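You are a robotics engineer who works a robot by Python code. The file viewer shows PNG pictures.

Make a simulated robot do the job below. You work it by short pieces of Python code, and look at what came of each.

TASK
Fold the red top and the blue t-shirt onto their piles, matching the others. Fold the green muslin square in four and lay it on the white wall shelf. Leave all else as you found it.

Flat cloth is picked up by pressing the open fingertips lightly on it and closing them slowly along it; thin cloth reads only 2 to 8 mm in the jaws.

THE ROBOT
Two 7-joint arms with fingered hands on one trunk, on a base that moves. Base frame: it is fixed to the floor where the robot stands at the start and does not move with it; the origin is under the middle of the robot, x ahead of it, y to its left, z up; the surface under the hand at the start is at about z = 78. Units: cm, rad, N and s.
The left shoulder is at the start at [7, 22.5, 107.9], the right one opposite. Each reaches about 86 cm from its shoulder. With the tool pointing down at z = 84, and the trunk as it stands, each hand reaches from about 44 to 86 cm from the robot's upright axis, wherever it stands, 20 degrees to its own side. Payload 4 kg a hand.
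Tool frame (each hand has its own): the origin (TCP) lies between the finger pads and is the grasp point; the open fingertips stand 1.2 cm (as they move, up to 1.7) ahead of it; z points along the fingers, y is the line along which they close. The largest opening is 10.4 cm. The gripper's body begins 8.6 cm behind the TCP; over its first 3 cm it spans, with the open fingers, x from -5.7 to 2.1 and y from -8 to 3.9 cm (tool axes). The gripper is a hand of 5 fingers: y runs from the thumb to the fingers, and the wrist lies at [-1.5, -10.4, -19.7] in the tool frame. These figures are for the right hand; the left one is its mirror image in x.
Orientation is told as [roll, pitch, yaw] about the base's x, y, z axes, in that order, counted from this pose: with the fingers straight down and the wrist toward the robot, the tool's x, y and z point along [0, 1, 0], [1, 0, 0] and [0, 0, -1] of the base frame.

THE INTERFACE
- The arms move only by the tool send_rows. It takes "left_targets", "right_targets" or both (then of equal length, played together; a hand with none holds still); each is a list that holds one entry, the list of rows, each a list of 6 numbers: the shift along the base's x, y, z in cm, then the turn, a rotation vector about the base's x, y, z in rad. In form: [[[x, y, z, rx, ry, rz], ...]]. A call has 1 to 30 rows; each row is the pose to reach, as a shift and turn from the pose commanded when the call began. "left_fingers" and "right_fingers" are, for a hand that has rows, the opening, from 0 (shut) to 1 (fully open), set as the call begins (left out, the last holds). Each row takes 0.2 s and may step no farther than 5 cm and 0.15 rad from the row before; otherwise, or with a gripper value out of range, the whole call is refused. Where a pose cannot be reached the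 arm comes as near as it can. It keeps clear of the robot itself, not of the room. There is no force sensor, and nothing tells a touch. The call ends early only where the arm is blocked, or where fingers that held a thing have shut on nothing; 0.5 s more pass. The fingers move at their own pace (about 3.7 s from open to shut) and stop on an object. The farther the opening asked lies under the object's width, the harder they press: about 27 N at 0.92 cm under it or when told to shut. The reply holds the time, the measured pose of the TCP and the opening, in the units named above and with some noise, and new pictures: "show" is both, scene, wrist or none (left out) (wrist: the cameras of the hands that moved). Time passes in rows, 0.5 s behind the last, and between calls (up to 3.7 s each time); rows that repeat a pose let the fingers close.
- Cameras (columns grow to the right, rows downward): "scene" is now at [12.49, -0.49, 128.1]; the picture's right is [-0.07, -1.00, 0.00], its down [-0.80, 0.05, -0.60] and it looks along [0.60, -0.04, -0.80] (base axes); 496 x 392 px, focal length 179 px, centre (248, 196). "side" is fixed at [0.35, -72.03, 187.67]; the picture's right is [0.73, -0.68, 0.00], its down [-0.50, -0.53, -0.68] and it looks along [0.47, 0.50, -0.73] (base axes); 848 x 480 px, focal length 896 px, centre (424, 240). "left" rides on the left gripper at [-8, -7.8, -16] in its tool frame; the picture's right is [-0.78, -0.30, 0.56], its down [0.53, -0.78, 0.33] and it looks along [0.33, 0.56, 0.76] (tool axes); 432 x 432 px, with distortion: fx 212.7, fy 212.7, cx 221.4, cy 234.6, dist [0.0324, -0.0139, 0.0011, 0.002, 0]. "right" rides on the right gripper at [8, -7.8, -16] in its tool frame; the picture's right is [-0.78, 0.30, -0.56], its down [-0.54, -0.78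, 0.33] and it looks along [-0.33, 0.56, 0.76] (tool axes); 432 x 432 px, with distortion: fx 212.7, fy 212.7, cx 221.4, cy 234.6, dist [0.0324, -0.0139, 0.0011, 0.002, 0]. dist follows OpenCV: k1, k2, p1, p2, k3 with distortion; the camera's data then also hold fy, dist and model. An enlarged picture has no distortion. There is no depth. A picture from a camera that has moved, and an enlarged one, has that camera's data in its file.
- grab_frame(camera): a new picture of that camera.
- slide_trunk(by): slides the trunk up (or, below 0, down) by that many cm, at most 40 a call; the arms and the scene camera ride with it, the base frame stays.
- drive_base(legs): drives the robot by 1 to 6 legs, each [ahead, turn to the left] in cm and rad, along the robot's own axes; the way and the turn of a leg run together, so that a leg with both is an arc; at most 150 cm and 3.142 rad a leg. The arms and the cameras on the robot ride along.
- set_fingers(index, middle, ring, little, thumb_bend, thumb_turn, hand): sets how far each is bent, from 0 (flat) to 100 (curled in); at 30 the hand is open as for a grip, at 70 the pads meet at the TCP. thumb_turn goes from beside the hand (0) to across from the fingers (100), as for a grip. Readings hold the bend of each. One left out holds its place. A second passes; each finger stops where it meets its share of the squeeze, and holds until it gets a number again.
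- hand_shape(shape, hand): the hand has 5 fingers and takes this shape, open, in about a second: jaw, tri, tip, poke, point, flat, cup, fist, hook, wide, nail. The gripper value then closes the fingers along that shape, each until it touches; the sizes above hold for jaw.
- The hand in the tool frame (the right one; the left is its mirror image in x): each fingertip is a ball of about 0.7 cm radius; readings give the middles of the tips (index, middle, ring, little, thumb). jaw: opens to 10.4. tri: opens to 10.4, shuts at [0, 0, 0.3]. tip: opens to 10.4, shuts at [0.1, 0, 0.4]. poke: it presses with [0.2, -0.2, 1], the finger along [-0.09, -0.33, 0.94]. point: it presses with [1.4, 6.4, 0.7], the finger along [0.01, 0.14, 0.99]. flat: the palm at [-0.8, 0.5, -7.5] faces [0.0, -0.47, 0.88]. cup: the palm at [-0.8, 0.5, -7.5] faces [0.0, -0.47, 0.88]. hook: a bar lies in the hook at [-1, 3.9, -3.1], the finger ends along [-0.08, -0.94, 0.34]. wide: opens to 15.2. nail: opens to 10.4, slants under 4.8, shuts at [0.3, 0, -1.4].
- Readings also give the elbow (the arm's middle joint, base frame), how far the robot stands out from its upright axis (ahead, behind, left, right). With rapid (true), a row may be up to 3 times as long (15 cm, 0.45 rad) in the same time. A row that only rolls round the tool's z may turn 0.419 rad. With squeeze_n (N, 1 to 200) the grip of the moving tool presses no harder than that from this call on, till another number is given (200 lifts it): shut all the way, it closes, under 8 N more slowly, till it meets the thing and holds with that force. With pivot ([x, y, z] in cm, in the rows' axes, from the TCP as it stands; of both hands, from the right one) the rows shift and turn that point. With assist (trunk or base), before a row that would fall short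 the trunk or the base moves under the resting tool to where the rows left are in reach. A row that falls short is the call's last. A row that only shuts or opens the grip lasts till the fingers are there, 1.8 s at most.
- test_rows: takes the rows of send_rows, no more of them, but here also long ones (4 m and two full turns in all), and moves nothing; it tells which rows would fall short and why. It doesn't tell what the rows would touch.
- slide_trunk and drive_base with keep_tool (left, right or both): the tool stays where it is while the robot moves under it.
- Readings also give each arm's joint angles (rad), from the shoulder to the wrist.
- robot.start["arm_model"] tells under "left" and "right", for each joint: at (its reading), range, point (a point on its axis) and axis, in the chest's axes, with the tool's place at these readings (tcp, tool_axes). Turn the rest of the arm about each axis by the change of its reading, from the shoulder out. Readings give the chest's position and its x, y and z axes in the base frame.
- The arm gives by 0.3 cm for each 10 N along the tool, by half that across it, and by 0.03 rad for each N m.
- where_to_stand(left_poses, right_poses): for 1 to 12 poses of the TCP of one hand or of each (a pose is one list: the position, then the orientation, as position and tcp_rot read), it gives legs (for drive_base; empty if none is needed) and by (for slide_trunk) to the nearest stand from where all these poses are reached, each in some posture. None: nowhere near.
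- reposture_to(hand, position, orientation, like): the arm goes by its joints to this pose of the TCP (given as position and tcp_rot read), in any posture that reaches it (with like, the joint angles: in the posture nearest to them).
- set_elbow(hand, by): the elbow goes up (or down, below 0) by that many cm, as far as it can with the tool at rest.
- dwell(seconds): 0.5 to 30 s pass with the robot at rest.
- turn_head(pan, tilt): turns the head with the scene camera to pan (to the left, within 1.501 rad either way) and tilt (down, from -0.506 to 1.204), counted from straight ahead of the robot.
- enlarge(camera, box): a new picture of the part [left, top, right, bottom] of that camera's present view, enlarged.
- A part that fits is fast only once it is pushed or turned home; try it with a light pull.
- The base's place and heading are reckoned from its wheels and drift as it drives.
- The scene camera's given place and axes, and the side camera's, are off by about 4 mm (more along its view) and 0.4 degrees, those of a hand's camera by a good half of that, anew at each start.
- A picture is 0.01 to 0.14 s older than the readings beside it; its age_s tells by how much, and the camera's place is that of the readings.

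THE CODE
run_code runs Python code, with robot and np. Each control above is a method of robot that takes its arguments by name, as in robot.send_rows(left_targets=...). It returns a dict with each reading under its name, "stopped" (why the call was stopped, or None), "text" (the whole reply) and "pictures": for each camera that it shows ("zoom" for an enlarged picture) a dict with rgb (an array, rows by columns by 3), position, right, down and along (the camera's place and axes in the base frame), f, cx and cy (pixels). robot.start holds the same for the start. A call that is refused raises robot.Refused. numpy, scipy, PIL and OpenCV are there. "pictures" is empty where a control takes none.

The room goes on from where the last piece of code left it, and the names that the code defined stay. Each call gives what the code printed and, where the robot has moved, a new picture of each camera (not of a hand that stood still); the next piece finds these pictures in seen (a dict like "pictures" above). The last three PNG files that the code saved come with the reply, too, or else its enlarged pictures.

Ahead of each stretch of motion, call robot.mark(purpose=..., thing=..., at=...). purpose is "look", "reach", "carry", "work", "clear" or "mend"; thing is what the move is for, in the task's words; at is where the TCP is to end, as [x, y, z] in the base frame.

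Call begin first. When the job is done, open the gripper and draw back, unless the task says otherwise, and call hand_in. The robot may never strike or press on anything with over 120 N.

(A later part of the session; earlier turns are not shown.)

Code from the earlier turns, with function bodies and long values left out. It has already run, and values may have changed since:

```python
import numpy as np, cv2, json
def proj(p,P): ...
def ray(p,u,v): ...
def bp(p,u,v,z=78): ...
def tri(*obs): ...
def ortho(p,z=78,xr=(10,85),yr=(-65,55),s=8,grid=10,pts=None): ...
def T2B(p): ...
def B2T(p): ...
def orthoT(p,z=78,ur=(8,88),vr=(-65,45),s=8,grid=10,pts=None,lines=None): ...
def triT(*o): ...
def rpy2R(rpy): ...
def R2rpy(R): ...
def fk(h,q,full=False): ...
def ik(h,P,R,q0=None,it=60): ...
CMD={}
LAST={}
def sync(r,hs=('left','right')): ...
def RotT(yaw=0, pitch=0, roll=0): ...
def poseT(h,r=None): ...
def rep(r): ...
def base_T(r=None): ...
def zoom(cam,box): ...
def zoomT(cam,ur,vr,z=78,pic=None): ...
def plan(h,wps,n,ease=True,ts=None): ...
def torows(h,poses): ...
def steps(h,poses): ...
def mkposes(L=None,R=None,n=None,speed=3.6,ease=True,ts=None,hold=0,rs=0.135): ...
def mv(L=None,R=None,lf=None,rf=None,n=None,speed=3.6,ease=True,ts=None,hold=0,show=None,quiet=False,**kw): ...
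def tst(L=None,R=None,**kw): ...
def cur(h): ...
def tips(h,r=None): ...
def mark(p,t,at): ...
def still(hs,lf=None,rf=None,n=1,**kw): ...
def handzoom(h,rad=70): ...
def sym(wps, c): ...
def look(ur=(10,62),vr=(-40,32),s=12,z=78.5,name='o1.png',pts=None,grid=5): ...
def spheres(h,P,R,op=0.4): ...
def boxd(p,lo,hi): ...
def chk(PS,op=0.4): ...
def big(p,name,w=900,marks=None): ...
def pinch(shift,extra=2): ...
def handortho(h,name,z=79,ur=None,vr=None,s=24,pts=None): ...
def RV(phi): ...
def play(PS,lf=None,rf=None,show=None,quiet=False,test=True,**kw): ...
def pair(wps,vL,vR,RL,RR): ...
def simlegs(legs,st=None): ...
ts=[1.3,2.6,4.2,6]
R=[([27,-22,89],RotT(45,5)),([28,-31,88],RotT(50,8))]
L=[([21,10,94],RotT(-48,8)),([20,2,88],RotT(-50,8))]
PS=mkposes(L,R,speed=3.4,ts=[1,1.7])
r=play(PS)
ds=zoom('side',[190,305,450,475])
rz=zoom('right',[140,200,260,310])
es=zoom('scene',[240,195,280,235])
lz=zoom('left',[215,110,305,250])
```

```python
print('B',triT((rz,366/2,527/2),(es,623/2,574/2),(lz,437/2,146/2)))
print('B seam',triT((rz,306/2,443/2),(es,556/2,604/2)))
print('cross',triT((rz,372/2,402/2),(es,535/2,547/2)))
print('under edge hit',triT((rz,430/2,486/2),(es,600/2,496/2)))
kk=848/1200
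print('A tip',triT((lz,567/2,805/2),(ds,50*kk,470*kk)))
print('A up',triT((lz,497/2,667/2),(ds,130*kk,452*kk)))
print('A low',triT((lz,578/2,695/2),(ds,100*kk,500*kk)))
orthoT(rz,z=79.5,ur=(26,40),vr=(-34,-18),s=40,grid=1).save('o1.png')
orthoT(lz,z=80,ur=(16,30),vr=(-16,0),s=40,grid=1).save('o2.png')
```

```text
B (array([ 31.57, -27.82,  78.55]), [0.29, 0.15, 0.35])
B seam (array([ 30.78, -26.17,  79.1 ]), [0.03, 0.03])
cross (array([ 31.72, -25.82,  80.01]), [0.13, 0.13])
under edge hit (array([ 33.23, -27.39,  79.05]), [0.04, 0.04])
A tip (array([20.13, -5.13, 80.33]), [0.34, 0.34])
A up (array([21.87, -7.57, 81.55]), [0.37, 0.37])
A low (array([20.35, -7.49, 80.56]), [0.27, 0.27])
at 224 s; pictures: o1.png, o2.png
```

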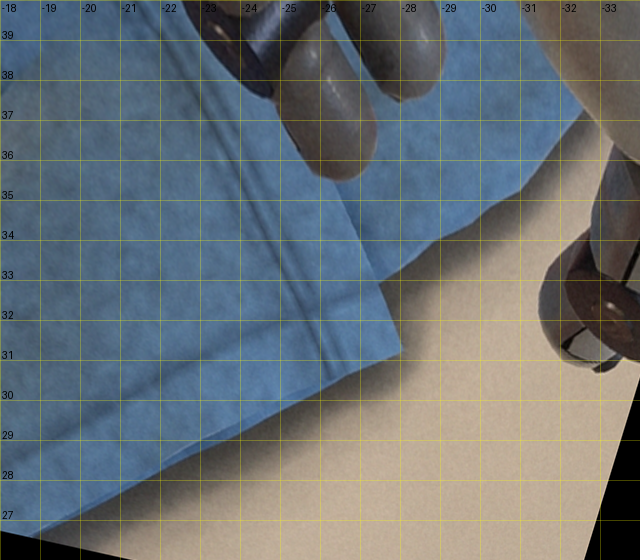

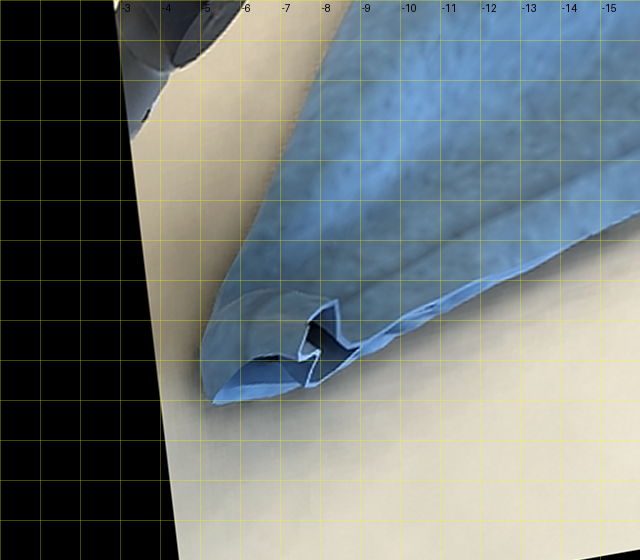

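```python
mark('reach','blue t-shirt',[31,-25.3,80])
L=[([20.5,-4.5,84.5],RotT(-15,2)),([20.8,-6.5,80.1],RotT(-8,0))]
R=[([30,-26.5,83.5],RotT(29,22)),([31,-25.3,79.75],RotT(25,25))]
PS=mkposes(L,R,speed=2.4,ts=[2,3]);chk(PS,0.3)
r=play(PS,0.3,0.25)
print(tips('left'),tips('right'))
a=handzoom('left',70);b=handzoom('right',70)
```

```text
clear: hands 7.0 shelf 26.7 table(body) 1.9 wall 47.7
Traceback (most recent call last):
  File "code72", line 6, in <module>
    r=play(PS,0.3,0.25)
  File "code49", line 9, in play
    if 'every row is in reach' not in t['text']: raise RuntimeError('NOT MOVED: '+t['text'][:700])
                                                 ^^^^^^^^^^^^^^^^^^^^^^^^^^^^^^^^^^^^^^^^^^^^^^^^^
RuntimeError: NOT MOVED: left hand would fall short: row 3, 4, 5, 6, 7, 8, 9 (row 3: joint 1, 2 at its end (1 is at the shoulder); short by 0.5 cm and 0.035 rad; another posture of the arm reaches the last pose; with assist the robot looks for a place from which the rows are in reach)
left fingertips at the last pose, as now bent (base frame): [[24.0, -3.4, 79.8], [23.9, -1.7, 79.8], [23.8, 0.0, 80.2], [24.0, 1.5, 81.4], [19.3, -3.0, 79.9]]
right fingertips at the last pose, as now bent (base frame): [[36.4, -17.8, 80.4], [37.3, -19.2, 80.4], [38.2, -20.7, 80.8], [38.8, -22.1, 82.0], [33.2, -20.8, 78.6]]
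at 224 s; pictures: scene, side
```

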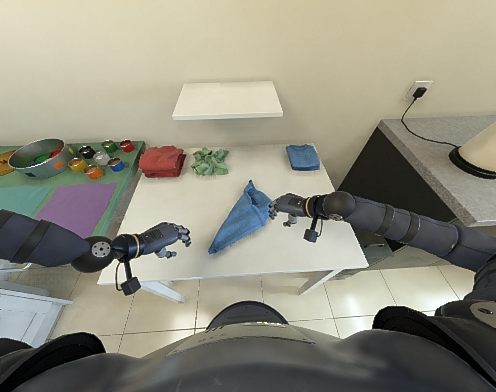

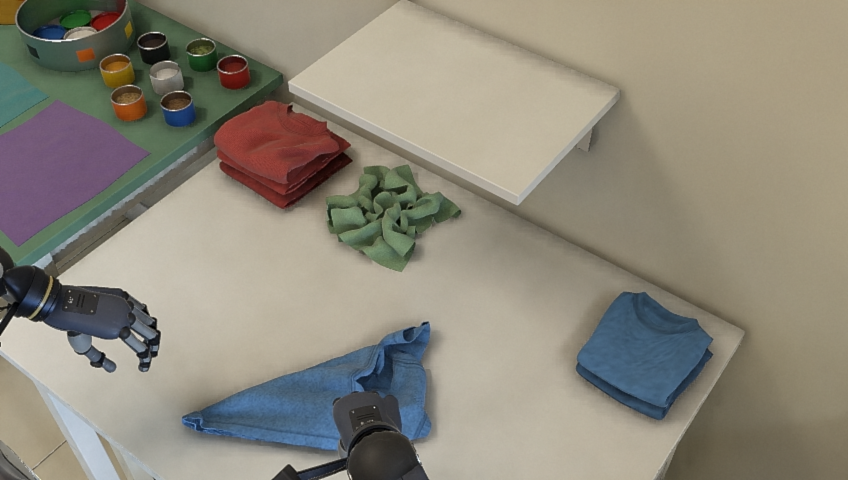

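```python
r=LAST['r'];print(r['left_joint angles'],r['right_joint angles'])
def chestT(r=None):
    r=r or LAST['r'];return np.array(r['chest position']),np.array(r['chest axes']).T
def ikT(h,pT,R,q0=None):
    c0,Rc=chestT();q,e=ik(h,Rc.T@(T2B(pT)-c0),Rc.T@R,q0,it=200)
    el=B2T(c0+Rc@fk(h,q,True)[2][3]);return q.round(2),round(e,3),el.round(0)
print(ikT('left',[20.5,-4.5,84.5],RotT(-15,2),[0.5,0.86,-0.7,2.0,0.5,-1.28,0.82]))
print(ikT('left',cur('left'),CMD['left'][1],[0.5,0.86,-0.7,2.0,0.5,-1.28,0.82]))
print(ikT('left',cur('left'),CMD['left'][1],r['left_joint angles']))
```

```text
[-1.038, 2.26, 0.089, 2.389, -0.661, -0.485, 2.105] [0.623, 1.052, -1.079, 2.192, 0.848, -0.757, 0.241]
(array([ 0.19,  0.83, -0.96,  2.42,  0.07, -1.34,  0.96]), np.float64(0.0), array([ -2.,  28., 100.]))
(array([ 0.11,  1.35, -0.73,  2.38,  0.81, -0.56,  0.2 ]), np.float64(0.0), array([ -5.,  37., 114.]))
(array([-1.04,  2.24,  0.09,  2.38, -0.68, -0.47,  2.11]), np.float64(0.001), array([ 11.,  31., 131.]))
at 224 s; pictures: none, as the robot has not moved
```

```python
r=robot.set_elbow(hand='left',by=-24);rep(r);print(r['left_joint angles'])
PS=mkposes(L,R,speed=2.4,ts=[2,3])
r=play(PS,0.3,0.25)
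print(tips('left'),tips('right'))
a=handzoom('left',70);b=handzoom('right',70)
```

```text
t 224.9 stopped: None
  left [19.93  1.99 88.1 ] [-49.8   7.6   0.2] err [-0.07 -0.01  0.1 ] w 3.22 elb [  6.  35. 127.]
  right [ 27.97 -31.03  88.16] [50.   7.6  0.2] err [-0.03 -0.03  0.16] w 3.22 elb [  4. -68. 109.]
[-1.134, 2.0, 0.293, 2.388, -0.188, -0.365, 1.489]
Traceback (most recent call last):
  File "code74", line 4, in <module>
    r=play(PS,0.3,0.25)
  File "code49", line 9, in play
    if 'every row is in reach' not in t['text']: raise RuntimeError('NOT MOVED: '+t['text'][:700])
                                                 ^^^^^^^^^^^^^^^^^^^^^^^^^^^^^^^^^^^^^^^^^^^^^^^^^
RuntimeError: NOT MOVED: left hand would fall short: row 3, 4, 5, 6, 7, 8, 9 (row 3: joint 1, 2 at its end (1 is at the shoulder); short by 0.5 cm and 0.035 rad; another posture of the arm reaches the last pose; with assist the robot looks for a place from which the rows are in reach)
left fingertips at the last pose, as now bent (base frame): [[24.0, -3.4, 79.8], [23.9, -1.7, 79.8], [23.8, 0.0, 80.2], [24.0, 1.5, 81.4], [19.3, -3.0, 79.9]]
right fingertips at the last pose, as now bent (base frame): [[36.4, -17.8, 80.4], [37.3, -19.2, 80.4], [38.2, -20.7, 80.8], [38.8, -22.1, 82.0], [33.2, -20.8, 78.6]]
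at 225 s; pictures: scene, side
```

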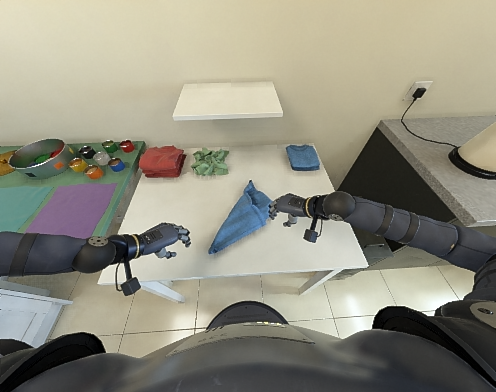

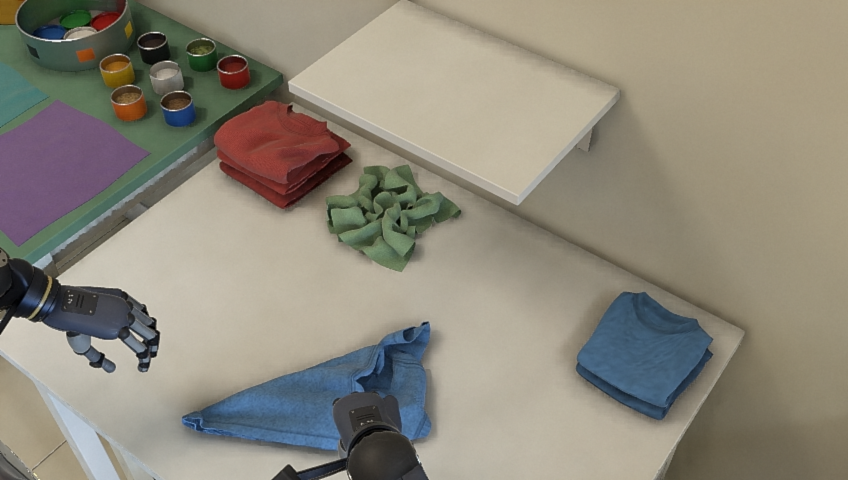

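```python
def repost(h,pT,R,like):
    r=robot.reposture_to(hand=h,position=[float(x) for x in T2B(pT)],orientation=[float(x) for x in R2rpy(R)],like=[float(x) for x in like])
    sync(r,[h]);rep(r);print(r[h+'_joint angles']);return r
q,e,el=ikT('left',[20.7,-3.5,87.5],RotT(-22,2),[0.19,0.83,-0.96,2.42,0.07,-1.34,0.96]);print(q,e,el)
# preview the joint-space sweep
c0,Rc=chestT();q0=np.array(LAST['r']['left_joint angles'])
for s in np.linspace(0,1,6):
    p,Rr,pts,_=fk('left',q0+(q-q0)*s,True);print(B2T(c0+Rc@p).round(1),B2T(c0+Rc@pts[3]).round(0))
r=repost('left',[20.7,-3.5,87.5],RotT(-22,2),q)
```

```text
[ 0.27  0.93 -0.93  2.47  0.25 -1.28  0.87] 0.005 [ -1.  30. 103.]
[19.9  2.  88.1] [  6.  35. 127.]
[22.7  9.8 88.9] [ -1.  37. 126.]
[22.8 13.3 88.4] [ -6.  38. 122.]
[22.1 11.4 86.9] [ -8.  37. 115.]
[21.6  5.1 86.1] [ -6.  35. 108.]
[20.7 -3.4 87.3] [ -1.  31. 103.]
t 228.2 stopped: None
  left [20.7  -3.48 87.49] [-22.1   2.2   0.1] err [-0. -0.  0.] w 3.22 elb [ -1.  31. 103.]
  right [ 27.99 -31.07  88.13] [50.   7.6  0.2] err [-0.01 -0.07  0.13] w 3.22 elb [  4. -68. 109.]
[0.267, 0.934, -0.929, 2.478, 0.243, -1.278, 0.867]
at 228 s; pictures: scene, left, side
```

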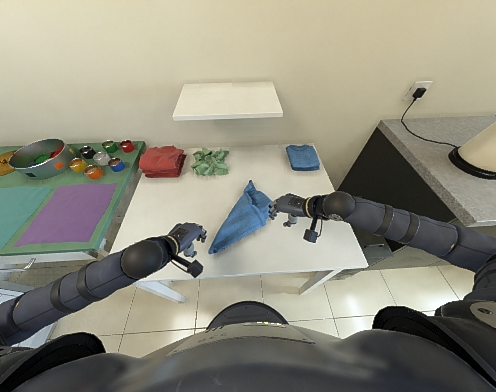

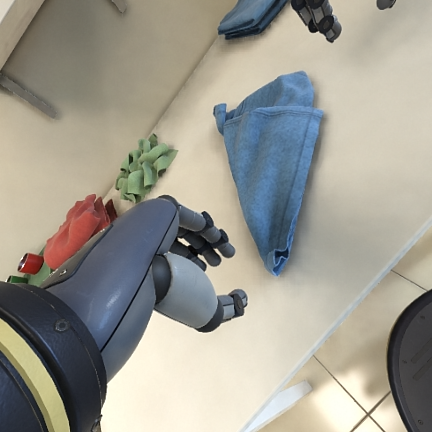

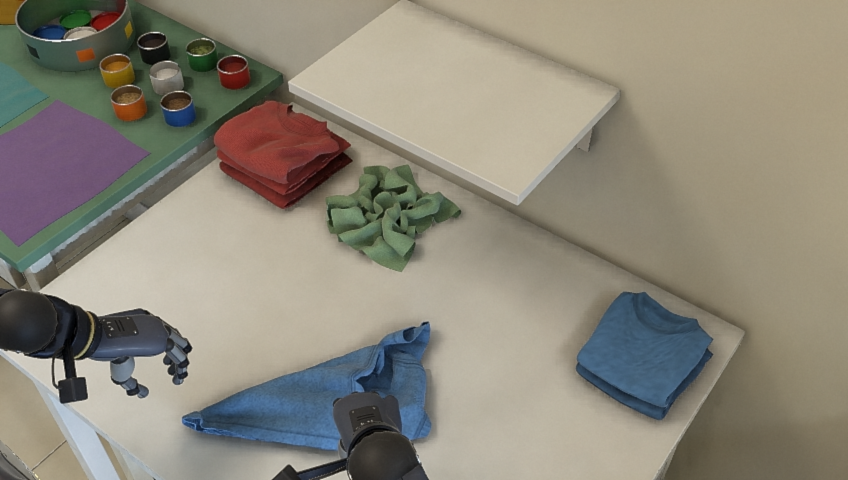

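```python
L=[([20.8,-6,83.5],RotT(-15,0)),([20.8,-6.5,80.1],RotT(-12,0))]
PS=mkposes(L,R,speed=2.4,ts=[2,3]);chk(PS,0.3)
r=play(PS,0.3,0.25)
print(tips('left'),tips('right'))
a=handzoom('left',70);b=handzoom('right',70)
```

```text
clear: hands 7.6 shelf 26.7 table(body) 1.9 wall 47.7
t 230.0 stopped: None
  left [20.75 -6.56 80.06] [-11.8  -0.2  -0.2] err [-0.05 -0.06 -0.04] w 3.22 elb [-2. 25. 97.]
  right [ 30.94 -25.29  80.04] [25.5 24.8 -0.1] err [-0.06  0.01  0.29] w 2.67 elb [ -4. -58.  96.]
[[22.87 -7.61 79.57]
 [23.21 -5.95 79.64]
 [23.53 -4.28 80.14]
 [24.08 -2.89 81.23]
 [18.46 -6.1  79.8 ]] [[ 32.54 -23.85  80.46]
 [ 33.24 -25.45  80.53]
 [ 33.91 -26.84  80.89]
 [ 34.23 -28.48  82.13]
 [ 29.39 -26.    78.93]]
at 230 s; pictures: scene, right, left, side, 323_zoom.png, 325_zoom.png
```

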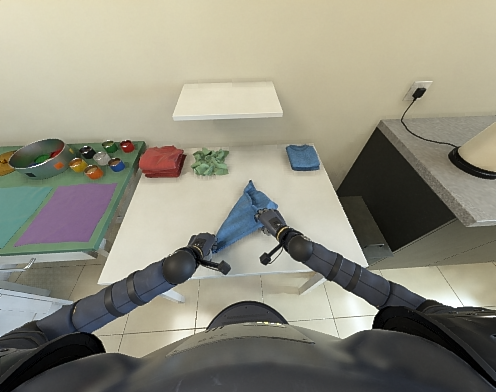

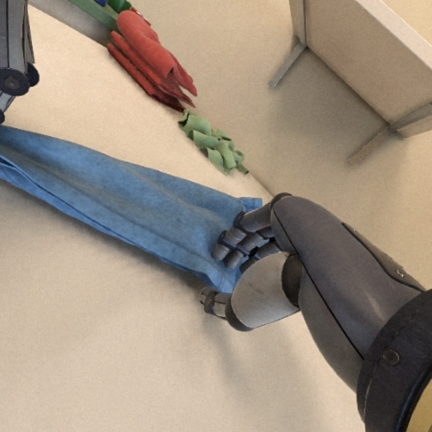

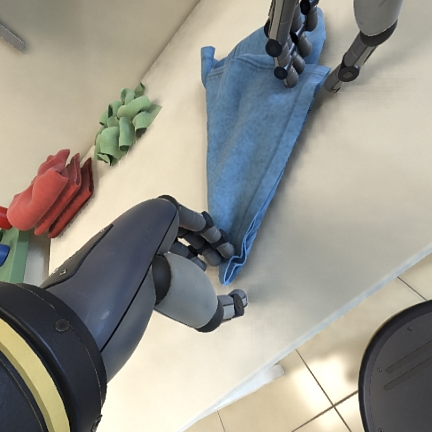

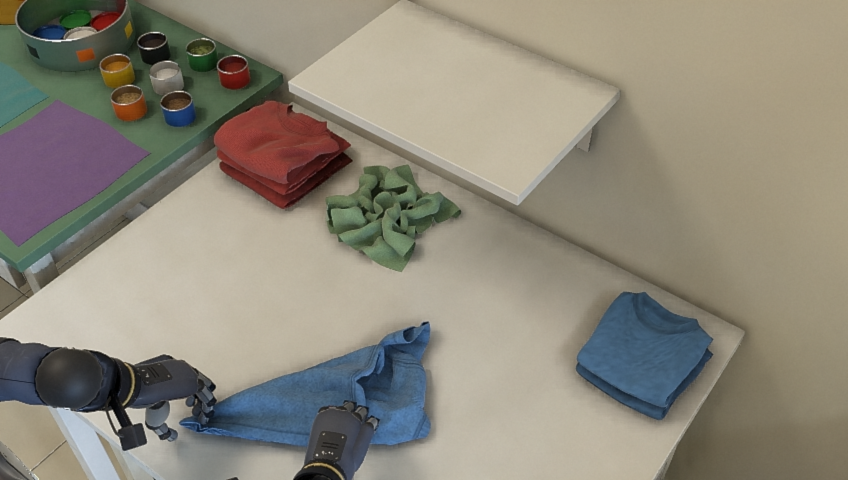

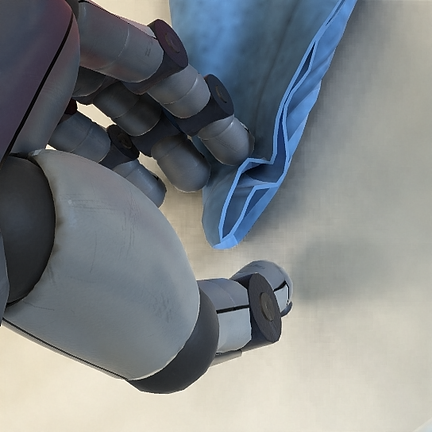

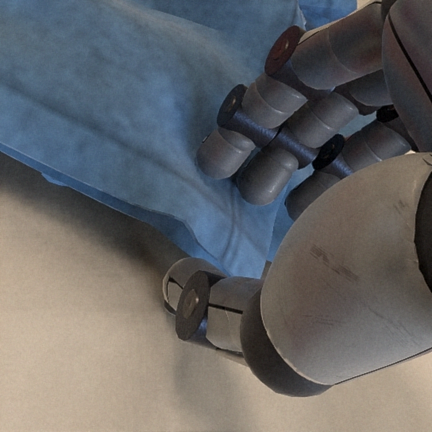

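```python
r=pinch({'left':[1.1,-0.2,-0.2],'right':[0.4,0.2,-0.5]})
mark('work','blue t-shirt',[52,-29,81])
L=[([23,-6.6,84.5],),([27,-6.3,90],RotT(-14,5))];R=[([31.5,-25.6,84.5],RotT(24,22)),([32,-26.6,90],RotT(20,15))]
PS=mkposes(L,R,speed=2.4);chk(PS,0)
r=play(PS)
```

```text
t 232.1 stopped: None
  left [21.87 -6.73 79.93] [-11.8  -0.1  -0.1] err [-0.03 -0.03  0.03] w 0.0 elb [-1. 25. 97.]
  right [ 31.35 -25.08  79.6 ] [25.  25.1 -0. ] err [-0.05  0.02  0.35] w 0.0 elb [ -4. -58.  95.]
clear: hands 6.4 shelf 23.7 table(body) 2.9 wall 47.0
t 233.8 stopped: None
  left [27.02 -6.29 90.08] [-14.    4.9  -0.1] err [0.02 0.01 0.08] w 0.0 elb [ 4. 25. 99.]
  right [ 31.97 -26.6   90.17] [20.4 15.   0.3] err [-0.03  0.    0.17] w 0.0 elb [  3. -59.  98.]
at 234 s; pictures: scene, right, left, side
```

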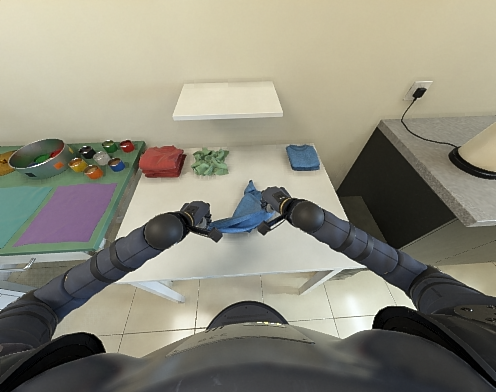

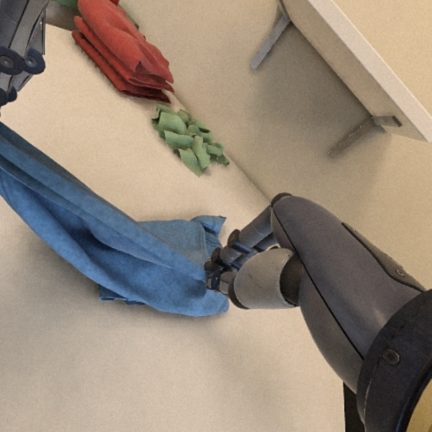

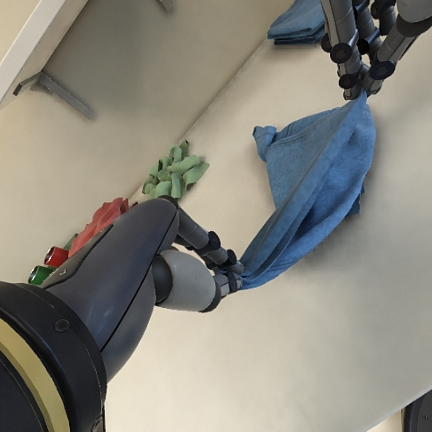

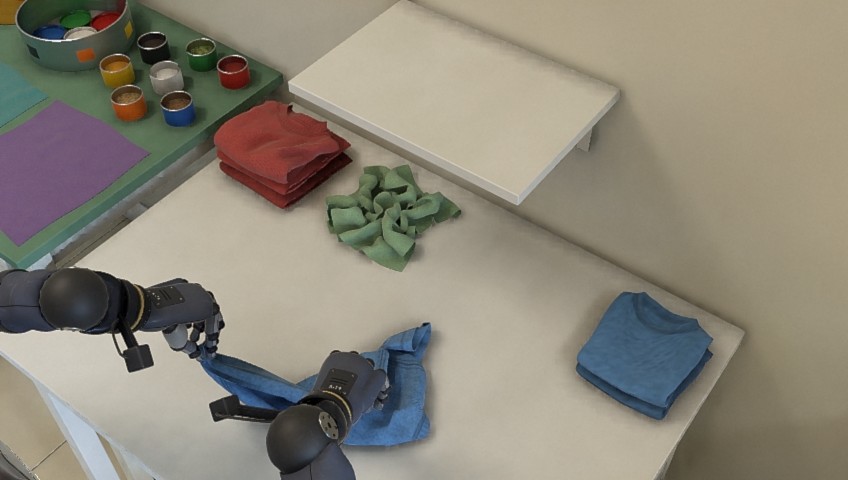

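```python
cb=-20.0
L=[([32,-7.6,103],RotT(-25,8)),([28,cb+10.8,118],RotT(-35,8))];R=[([33,-29,103],RotT(27,10)),([28,cb-10.8,118],RotT(35,8))]
L3,R3=sym([(21,10.8,114,42,0),(30,10.8,103,35,0),(43,10.8,90,25,0),(52,10.8,81,20,0)],cb)
tst(L+L3,R+R3)
PS=mkposes(L,R,speed=3);chk(PS,0)
r=play(PS);print(r['left_joint angles'],r['right_joint angles'])
```

```text
32 rows: every row is in reach
clear: hands 6.7 shelf 19.4 table(body) 14.2 wall 45.4
t 237.6 stopped: None
  left [ 28.04  -9.15 117.99] [-35.    7.8   0.1] err [ 0.04  0.05 -0.01] w 0.0 elb [ 19.  24. 117.]
  right [ 28.   -30.82 118.08] [35.3  7.8  0.2] err [-0.   -0.02  0.08] w 0.0 elb [ 16. -62. 115.]
[1.285, 0.641, -0.703, 2.314, 1.218, -1.74, 0.778] [1.171, 0.766, -0.531, 2.33, 1.307, -1.731, 0.649]
at 238 s; pictures: scene, right, left, side
```

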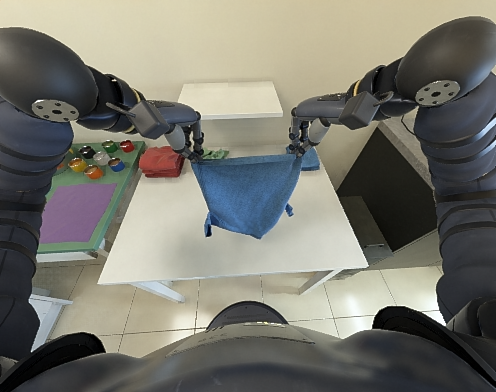

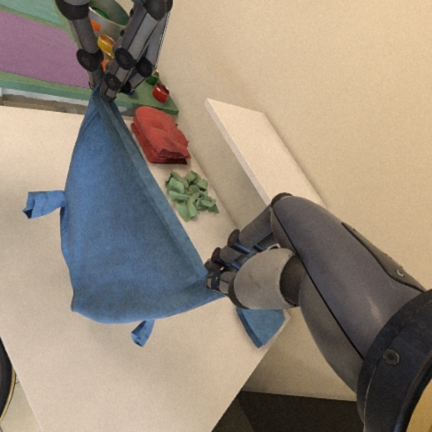

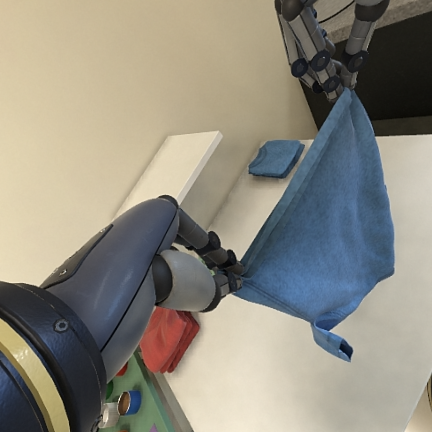

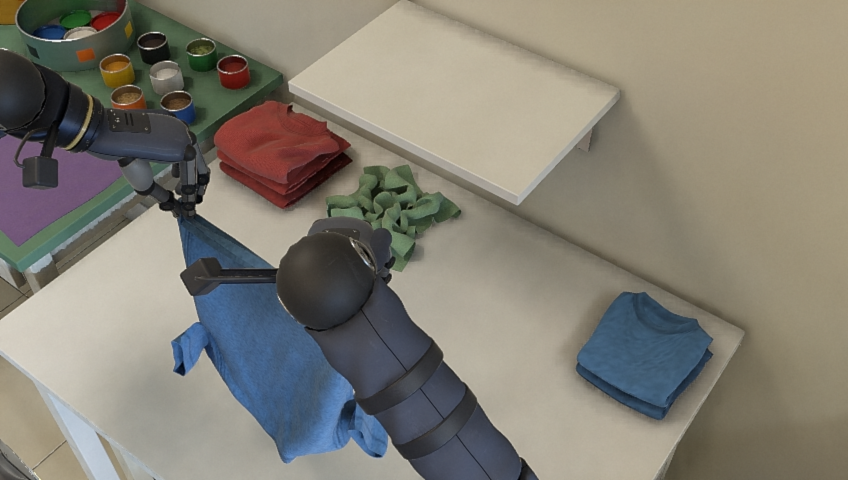

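```python
es=zoom('scene',[185,145,310,250]);big(es,'o1.png',992)
ds=zoom('side',[150,280,420,480]);big(ds,'o2.png',1100)
rz=zoom('right',[0,150,220,370]);big(rz,'o3.png',864)
```

```text
at 240 s; pictures: o1.png, o2.png, o3.png
```

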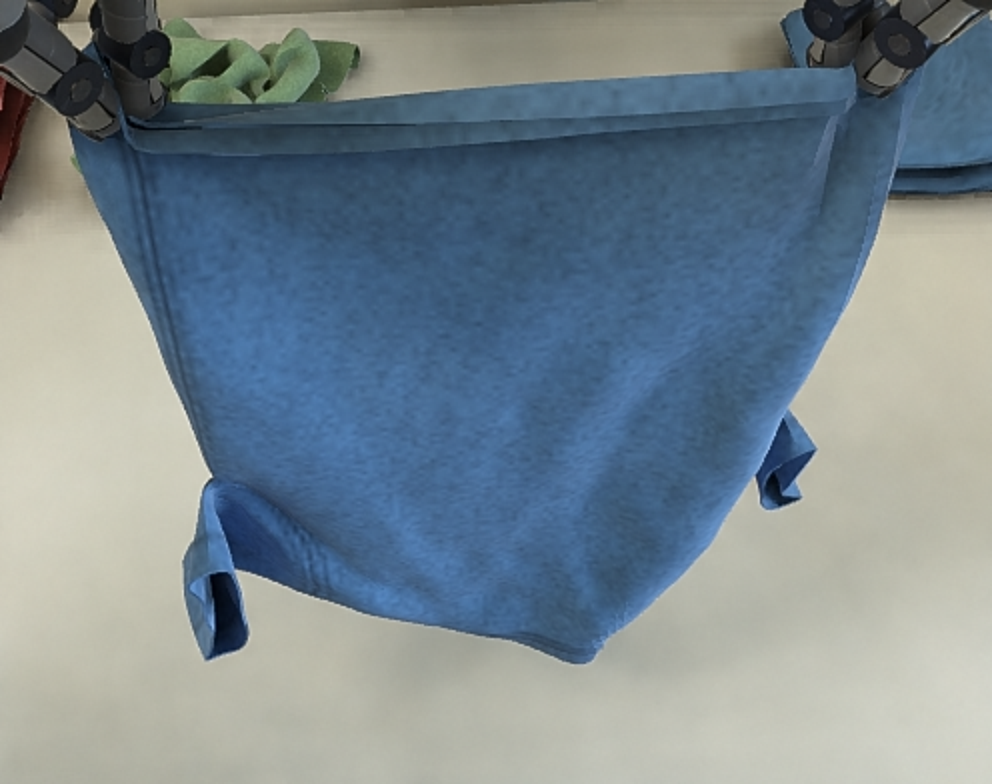

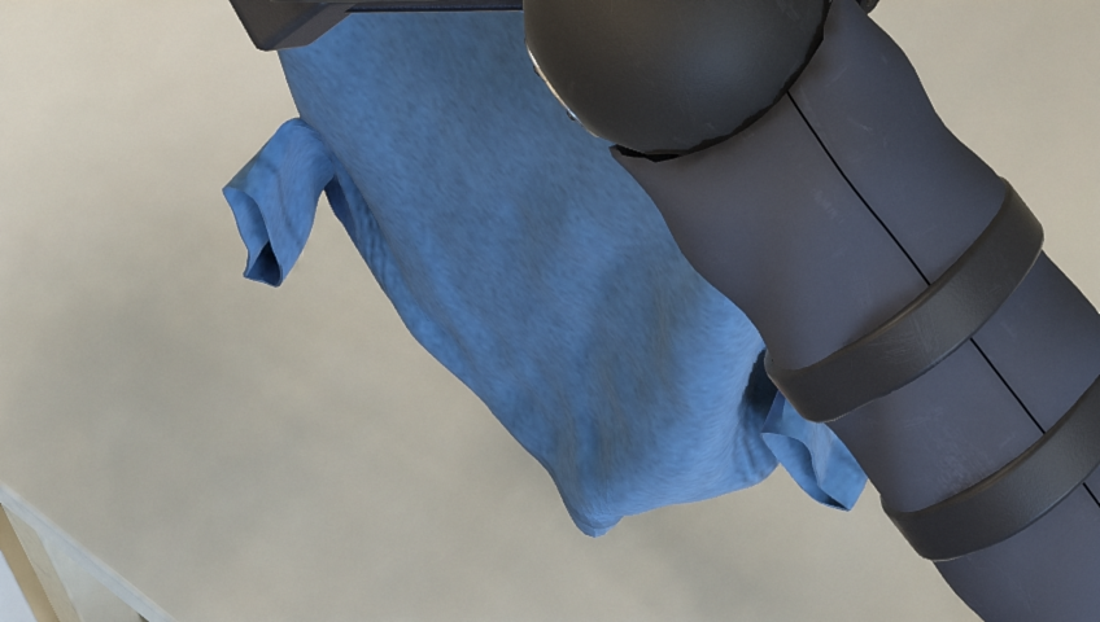

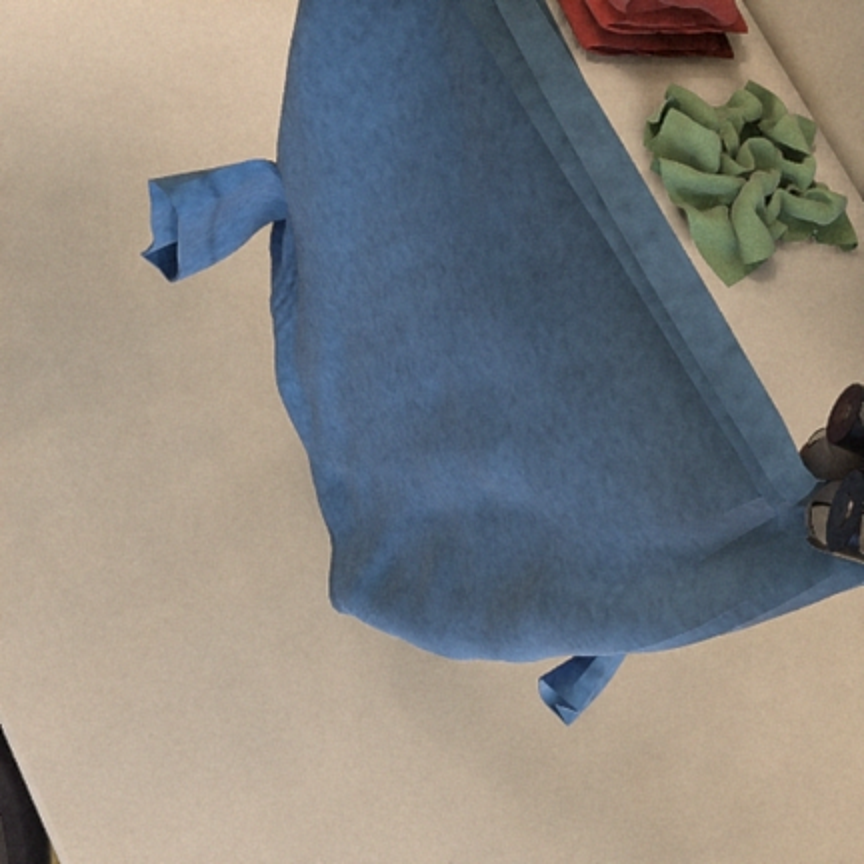

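```python
print('collar',triT((es,585/2,660/2),(ds,597*848/1100,535*848/1100)))
L=[([27,cb+10.9,116.5],RotT(-28,0))];R=[([27,cb-10.9,116.5],RotT(-12,-5))]
PS=mkposes(L,R,speed=3);chk(PS,0)
r=play(PS);print(r['left_joint angles'],r['right_joint angles'])
es=zoom('scene',[185,145,310,250]);big(es,'o1.png',992)
ds=zoom('side',[150,280,420,480]);big(ds,'o2.png',1100)
```

```text
collar (array([ 24.62, -23.68,  85.98]), [0.16, 0.16])
clear: hands 5.9 shelf 26.2 table(body) 40.2 wall 49.9
t 242.6 stopped: None
  left [ 27.    -9.1  116.52] [-28.    0.1  -0.3] err [-0.    0.    0.02] w 0.0 elb [ 19.  24. 121.]
  right [ 26.99 -30.94 116.6 ] [-11.7  -5.   -0.1] err [-0.01 -0.04  0.1 ] w 0.0 elb [ 18. -60. 128.]
[1.47, 0.679, -0.934, 2.285, 1.312, -1.726, 0.979] [1.728, 0.716, -1.19, 2.265, 1.401, -1.955, 1.644]
at 243 s; pictures: scene, right, left, side, o1.png, o2.png
```

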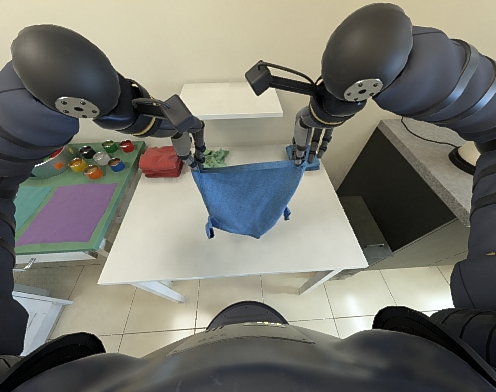

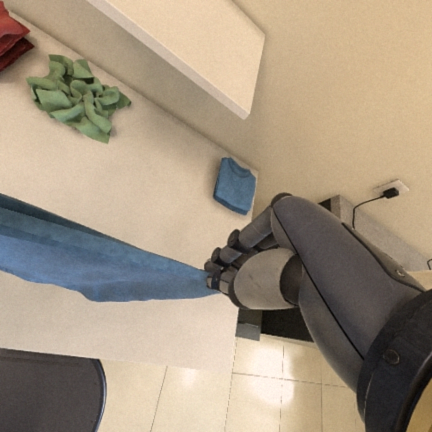

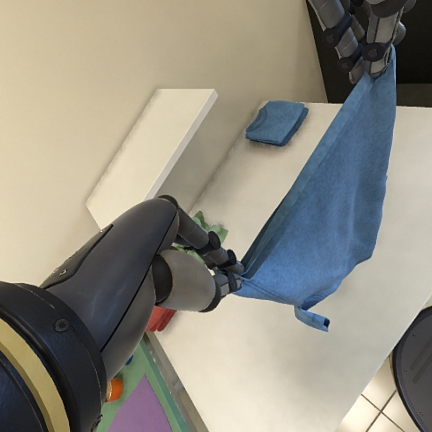

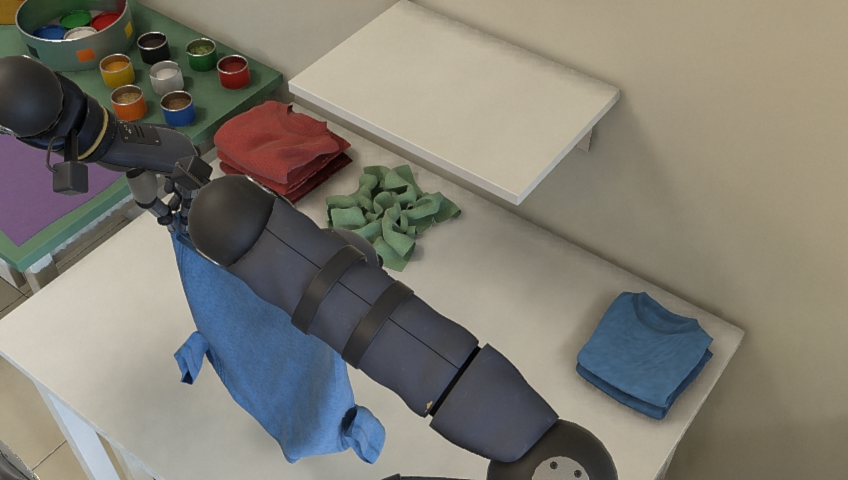

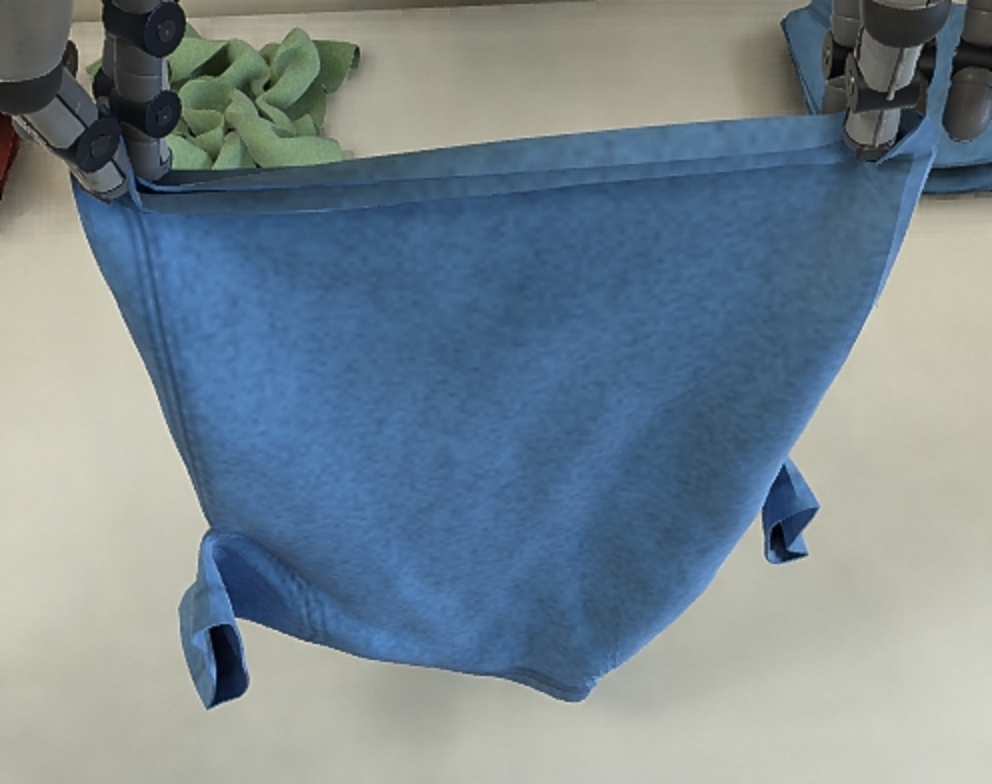

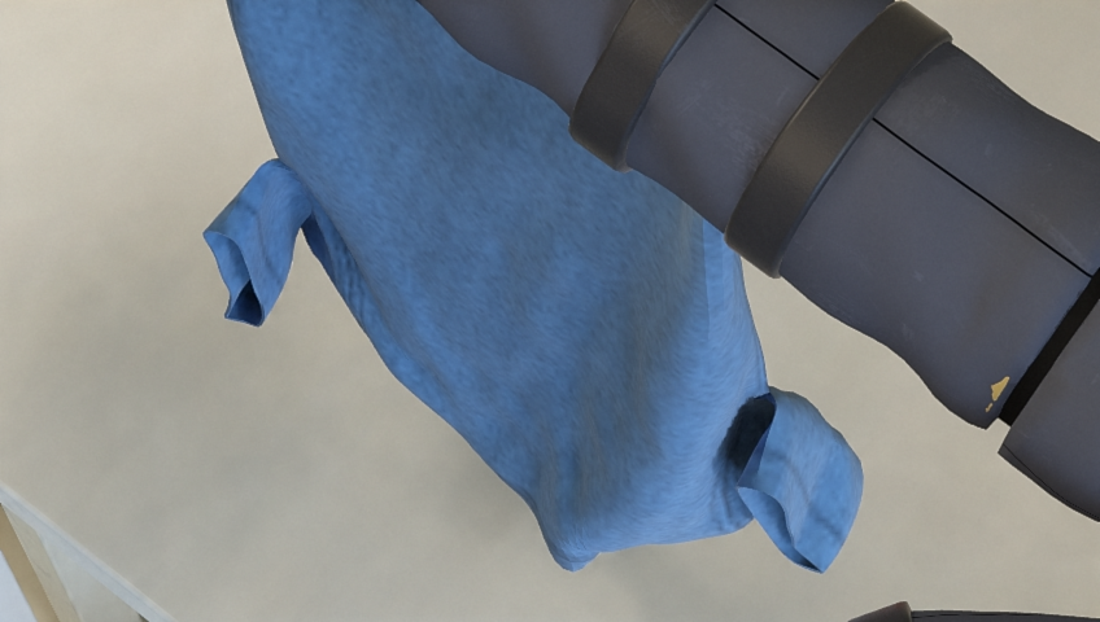

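```python
wp=[(22.5,113,38,20),(22.5,108.8,38,25),(31,103,30,25),(43,91,22,20),(52,81.3,18,18)]
L=[([u,cb+10.9,z],RotT(-yl,0)) for u,z,yl,yr in wp];R=[([u,cb-10.9,z],RotT(yr,0)) for u,z,yl,yr in wp]
PS=mkposes(L,R,speed=3.2);chk(PS,0)
r=play(PS);print(r['left_joint angles'],r['right_joint angles'])
zz=look(ur=(10,62),vr=(-48,8),s=15)
```

```text
clear: hands 6.2 shelf 11.2 table(body) 5.2 wall 25.5
Traceback (most recent call last):
  File "code81", line 5, in <module>
    r=play(PS);print(r['left_joint angles'],r['right_joint angles'])
  File "code49", line 9, in play
    if 'every row is in reach' not in t['text']: raise RuntimeError('NOT MOVED: '+t['text'][:700])
                                                 ^^^^^^^^^^^^^^^^^^^^^^^^^^^^^^^^^^^^^^^^^^^^^^^^^
RuntimeError: NOT MOVED: right hand would fall short: row 7, 8, 9 (row 7: joint 4 at its end (1 is at the shoulder); short by 0.5 cm and 0.035 rad; another posture of the arm reaches the last pose; with assist the robot looks for a place from which the rows are in reach)
left fingertips at the last pose, as now bent (base frame): [[52.9, -0.7, 80.9], [53.1, 0.7, 80.8], [53.2, 2.8, 81.3], [53.6, 4.3, 82.5], [52.1, 0.1, 81.0]]
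right fingertips at the last pose, as now bent (base frame): [[56.6, -20.6, 80.9], [57.3, -22.1, 80.8], [57.7, -23.9, 81.4], [58.7, -25.1, 82.7], [56.1, -21.7, 81.1]]
at 243 s; pictures: scene, side
```

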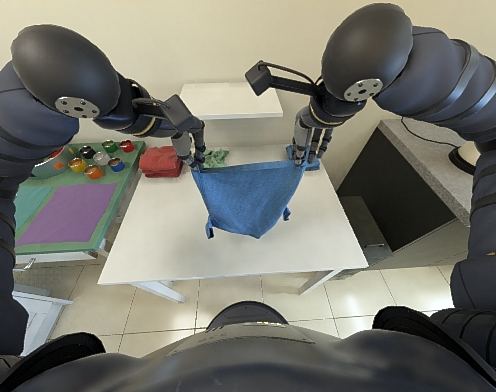

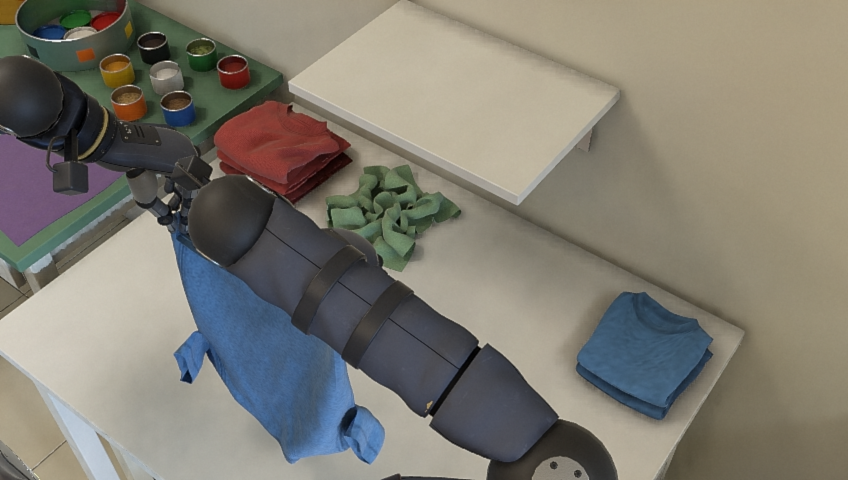

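```python
wp=[(24,113,36,22),(24,108.8,38,33),(32,103,30,28),(43,91,22,20),(52,81.3,18,18)]
L=[([u,cb+10.9,z],RotT(-yl,0)) for u,z,yl,yr in wp];R=[([u,cb-10.9,z],RotT(yr,-3)) for u,z,yl,yr in wp]
PS=mkposes(L,R,speed=3.2);chk(PS,0)
r=play(PS);print(r['left_joint angles'],r['right_joint angles'])
zz=look(ur=(10,62),vr=(-48,8),s=15)
```

```text
clear: hands 6.0 shelf 10.2 table(body) 5.1 wall 25.2
t 248.7 stopped: None
  left [51.99 -9.12 81.29] [-18.1  -0.1  -0.2] err [-0.01 -0.02 -0.01] w 0.0 elb [ 19.  15. 106.]
  right [ 51.94 -30.88  81.38] [18.5 -3.3  0.2] err [-0.06  0.02  0.08] w 0.0 elb [ 20. -53. 110.]
[0.976, 0.367, -1.227, 1.175, 0.698, -0.878, 0.56] [1.127, 0.482, -1.478, 1.173, 0.946, -0.785, 0.552]
at 249 s; pictures: scene, right, left, side, o1.png
```

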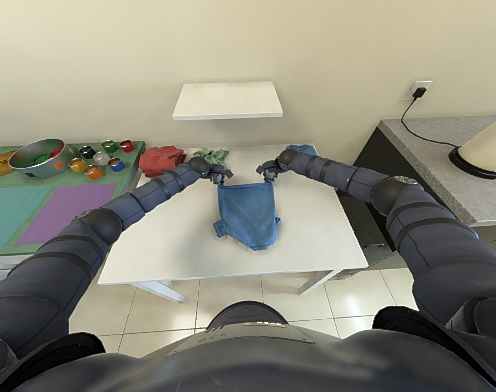

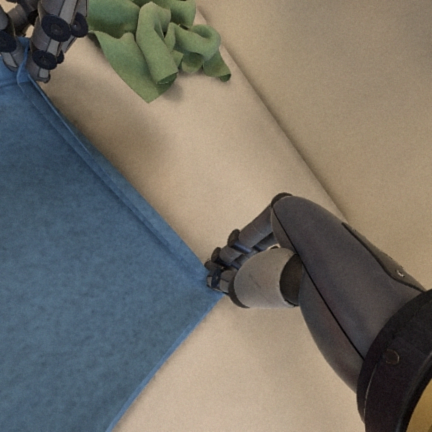

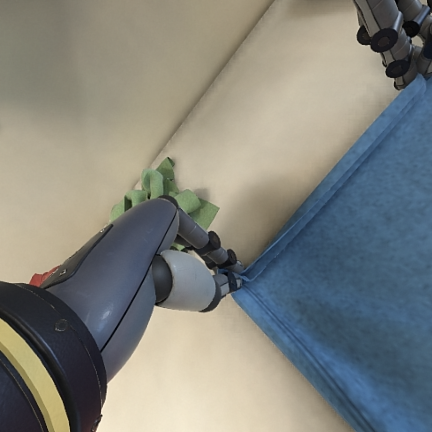

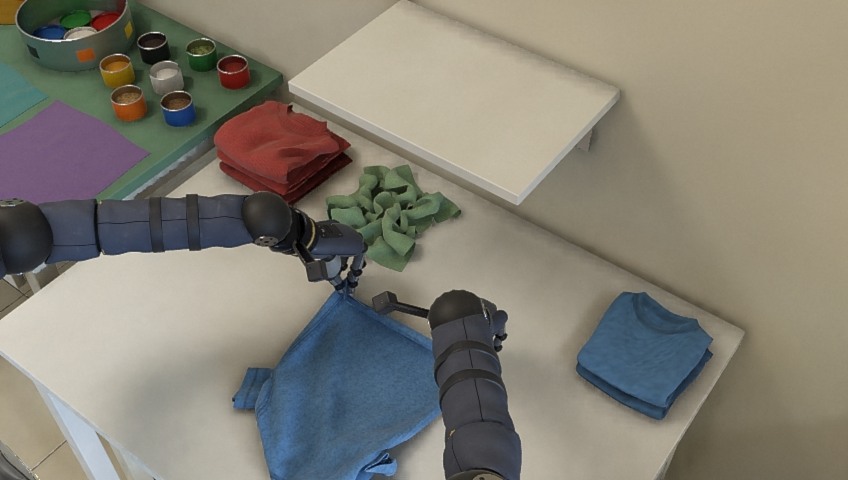

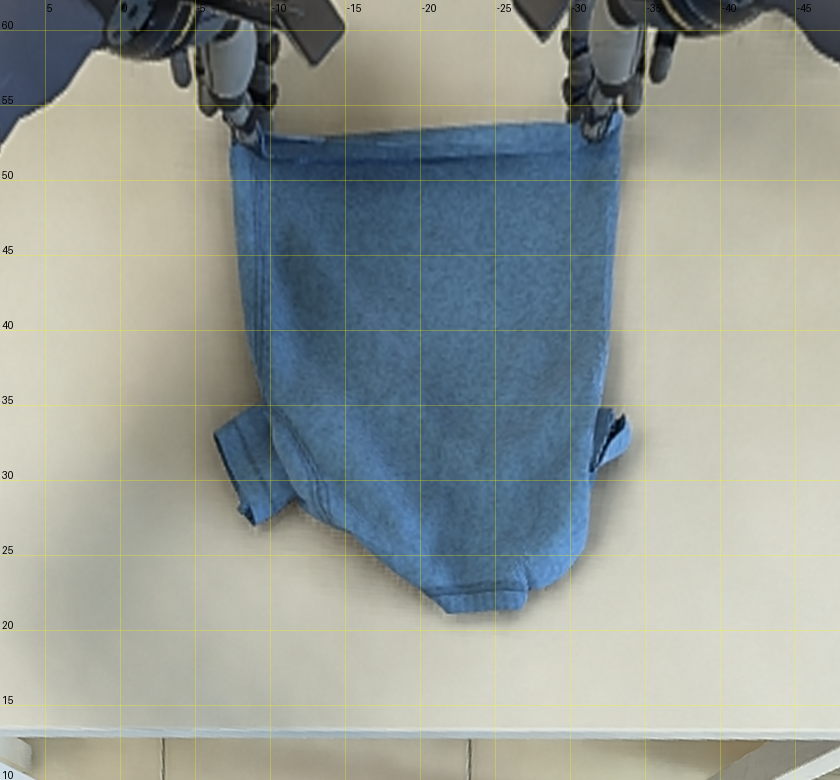

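```python
mark('clear','blue t-shirt',[50,-33,86])
r=mv([([52,cb+11.1,80.2],)],[([52,cb-11.1,80.2],)],n=2,quiet=True)
r=still(['left','right'],0.25,0.25,n=1,quiet=True)
mark('reach','blue t-shirt',[32,-33,80])
L=[([51.5,-8.5,85],RotT(-20,0)),([40,-4.5,87.5],RotT(-42,3)),([30,-4,86],RotT(-58,5))]
R=[([51.5,-31.5,85],RotT(20,0)),([41,-36,87.5],RotT(45,3)),([32,-37,86],RotT(65,5))]
PS=mkposes(L,R,speed=3.4,ts=[1,2.4,3.8]);chk(PS,0.3)
r=play(PS,0.3,0.3)
zz=look(ur=(15,60),vr=(-45,3),s=18)
a=handzoom('left',110);big(a,'o2.png',800);b=handzoom('right',110);big(b,'o3.png',800)
```

```text
clear: hands 6.5 shelf 10.0 table(body) 4.6 wall 25.1
t 254.2 stopped: None
  left [29.93 -3.97 85.99] [-57.9   4.9  -0.1] err [-0.07  0.03 -0.01] w 3.13 elb [  7.  32. 110.]
  right [ 31.96 -36.99  86.09] [65.2  4.9  0.1] err [-0.04  0.01  0.09] w 3.06 elb [  7. -69. 115.]
at 254 s; pictures: scene, right, left, side, o1.png, o2.png, o3.png
```

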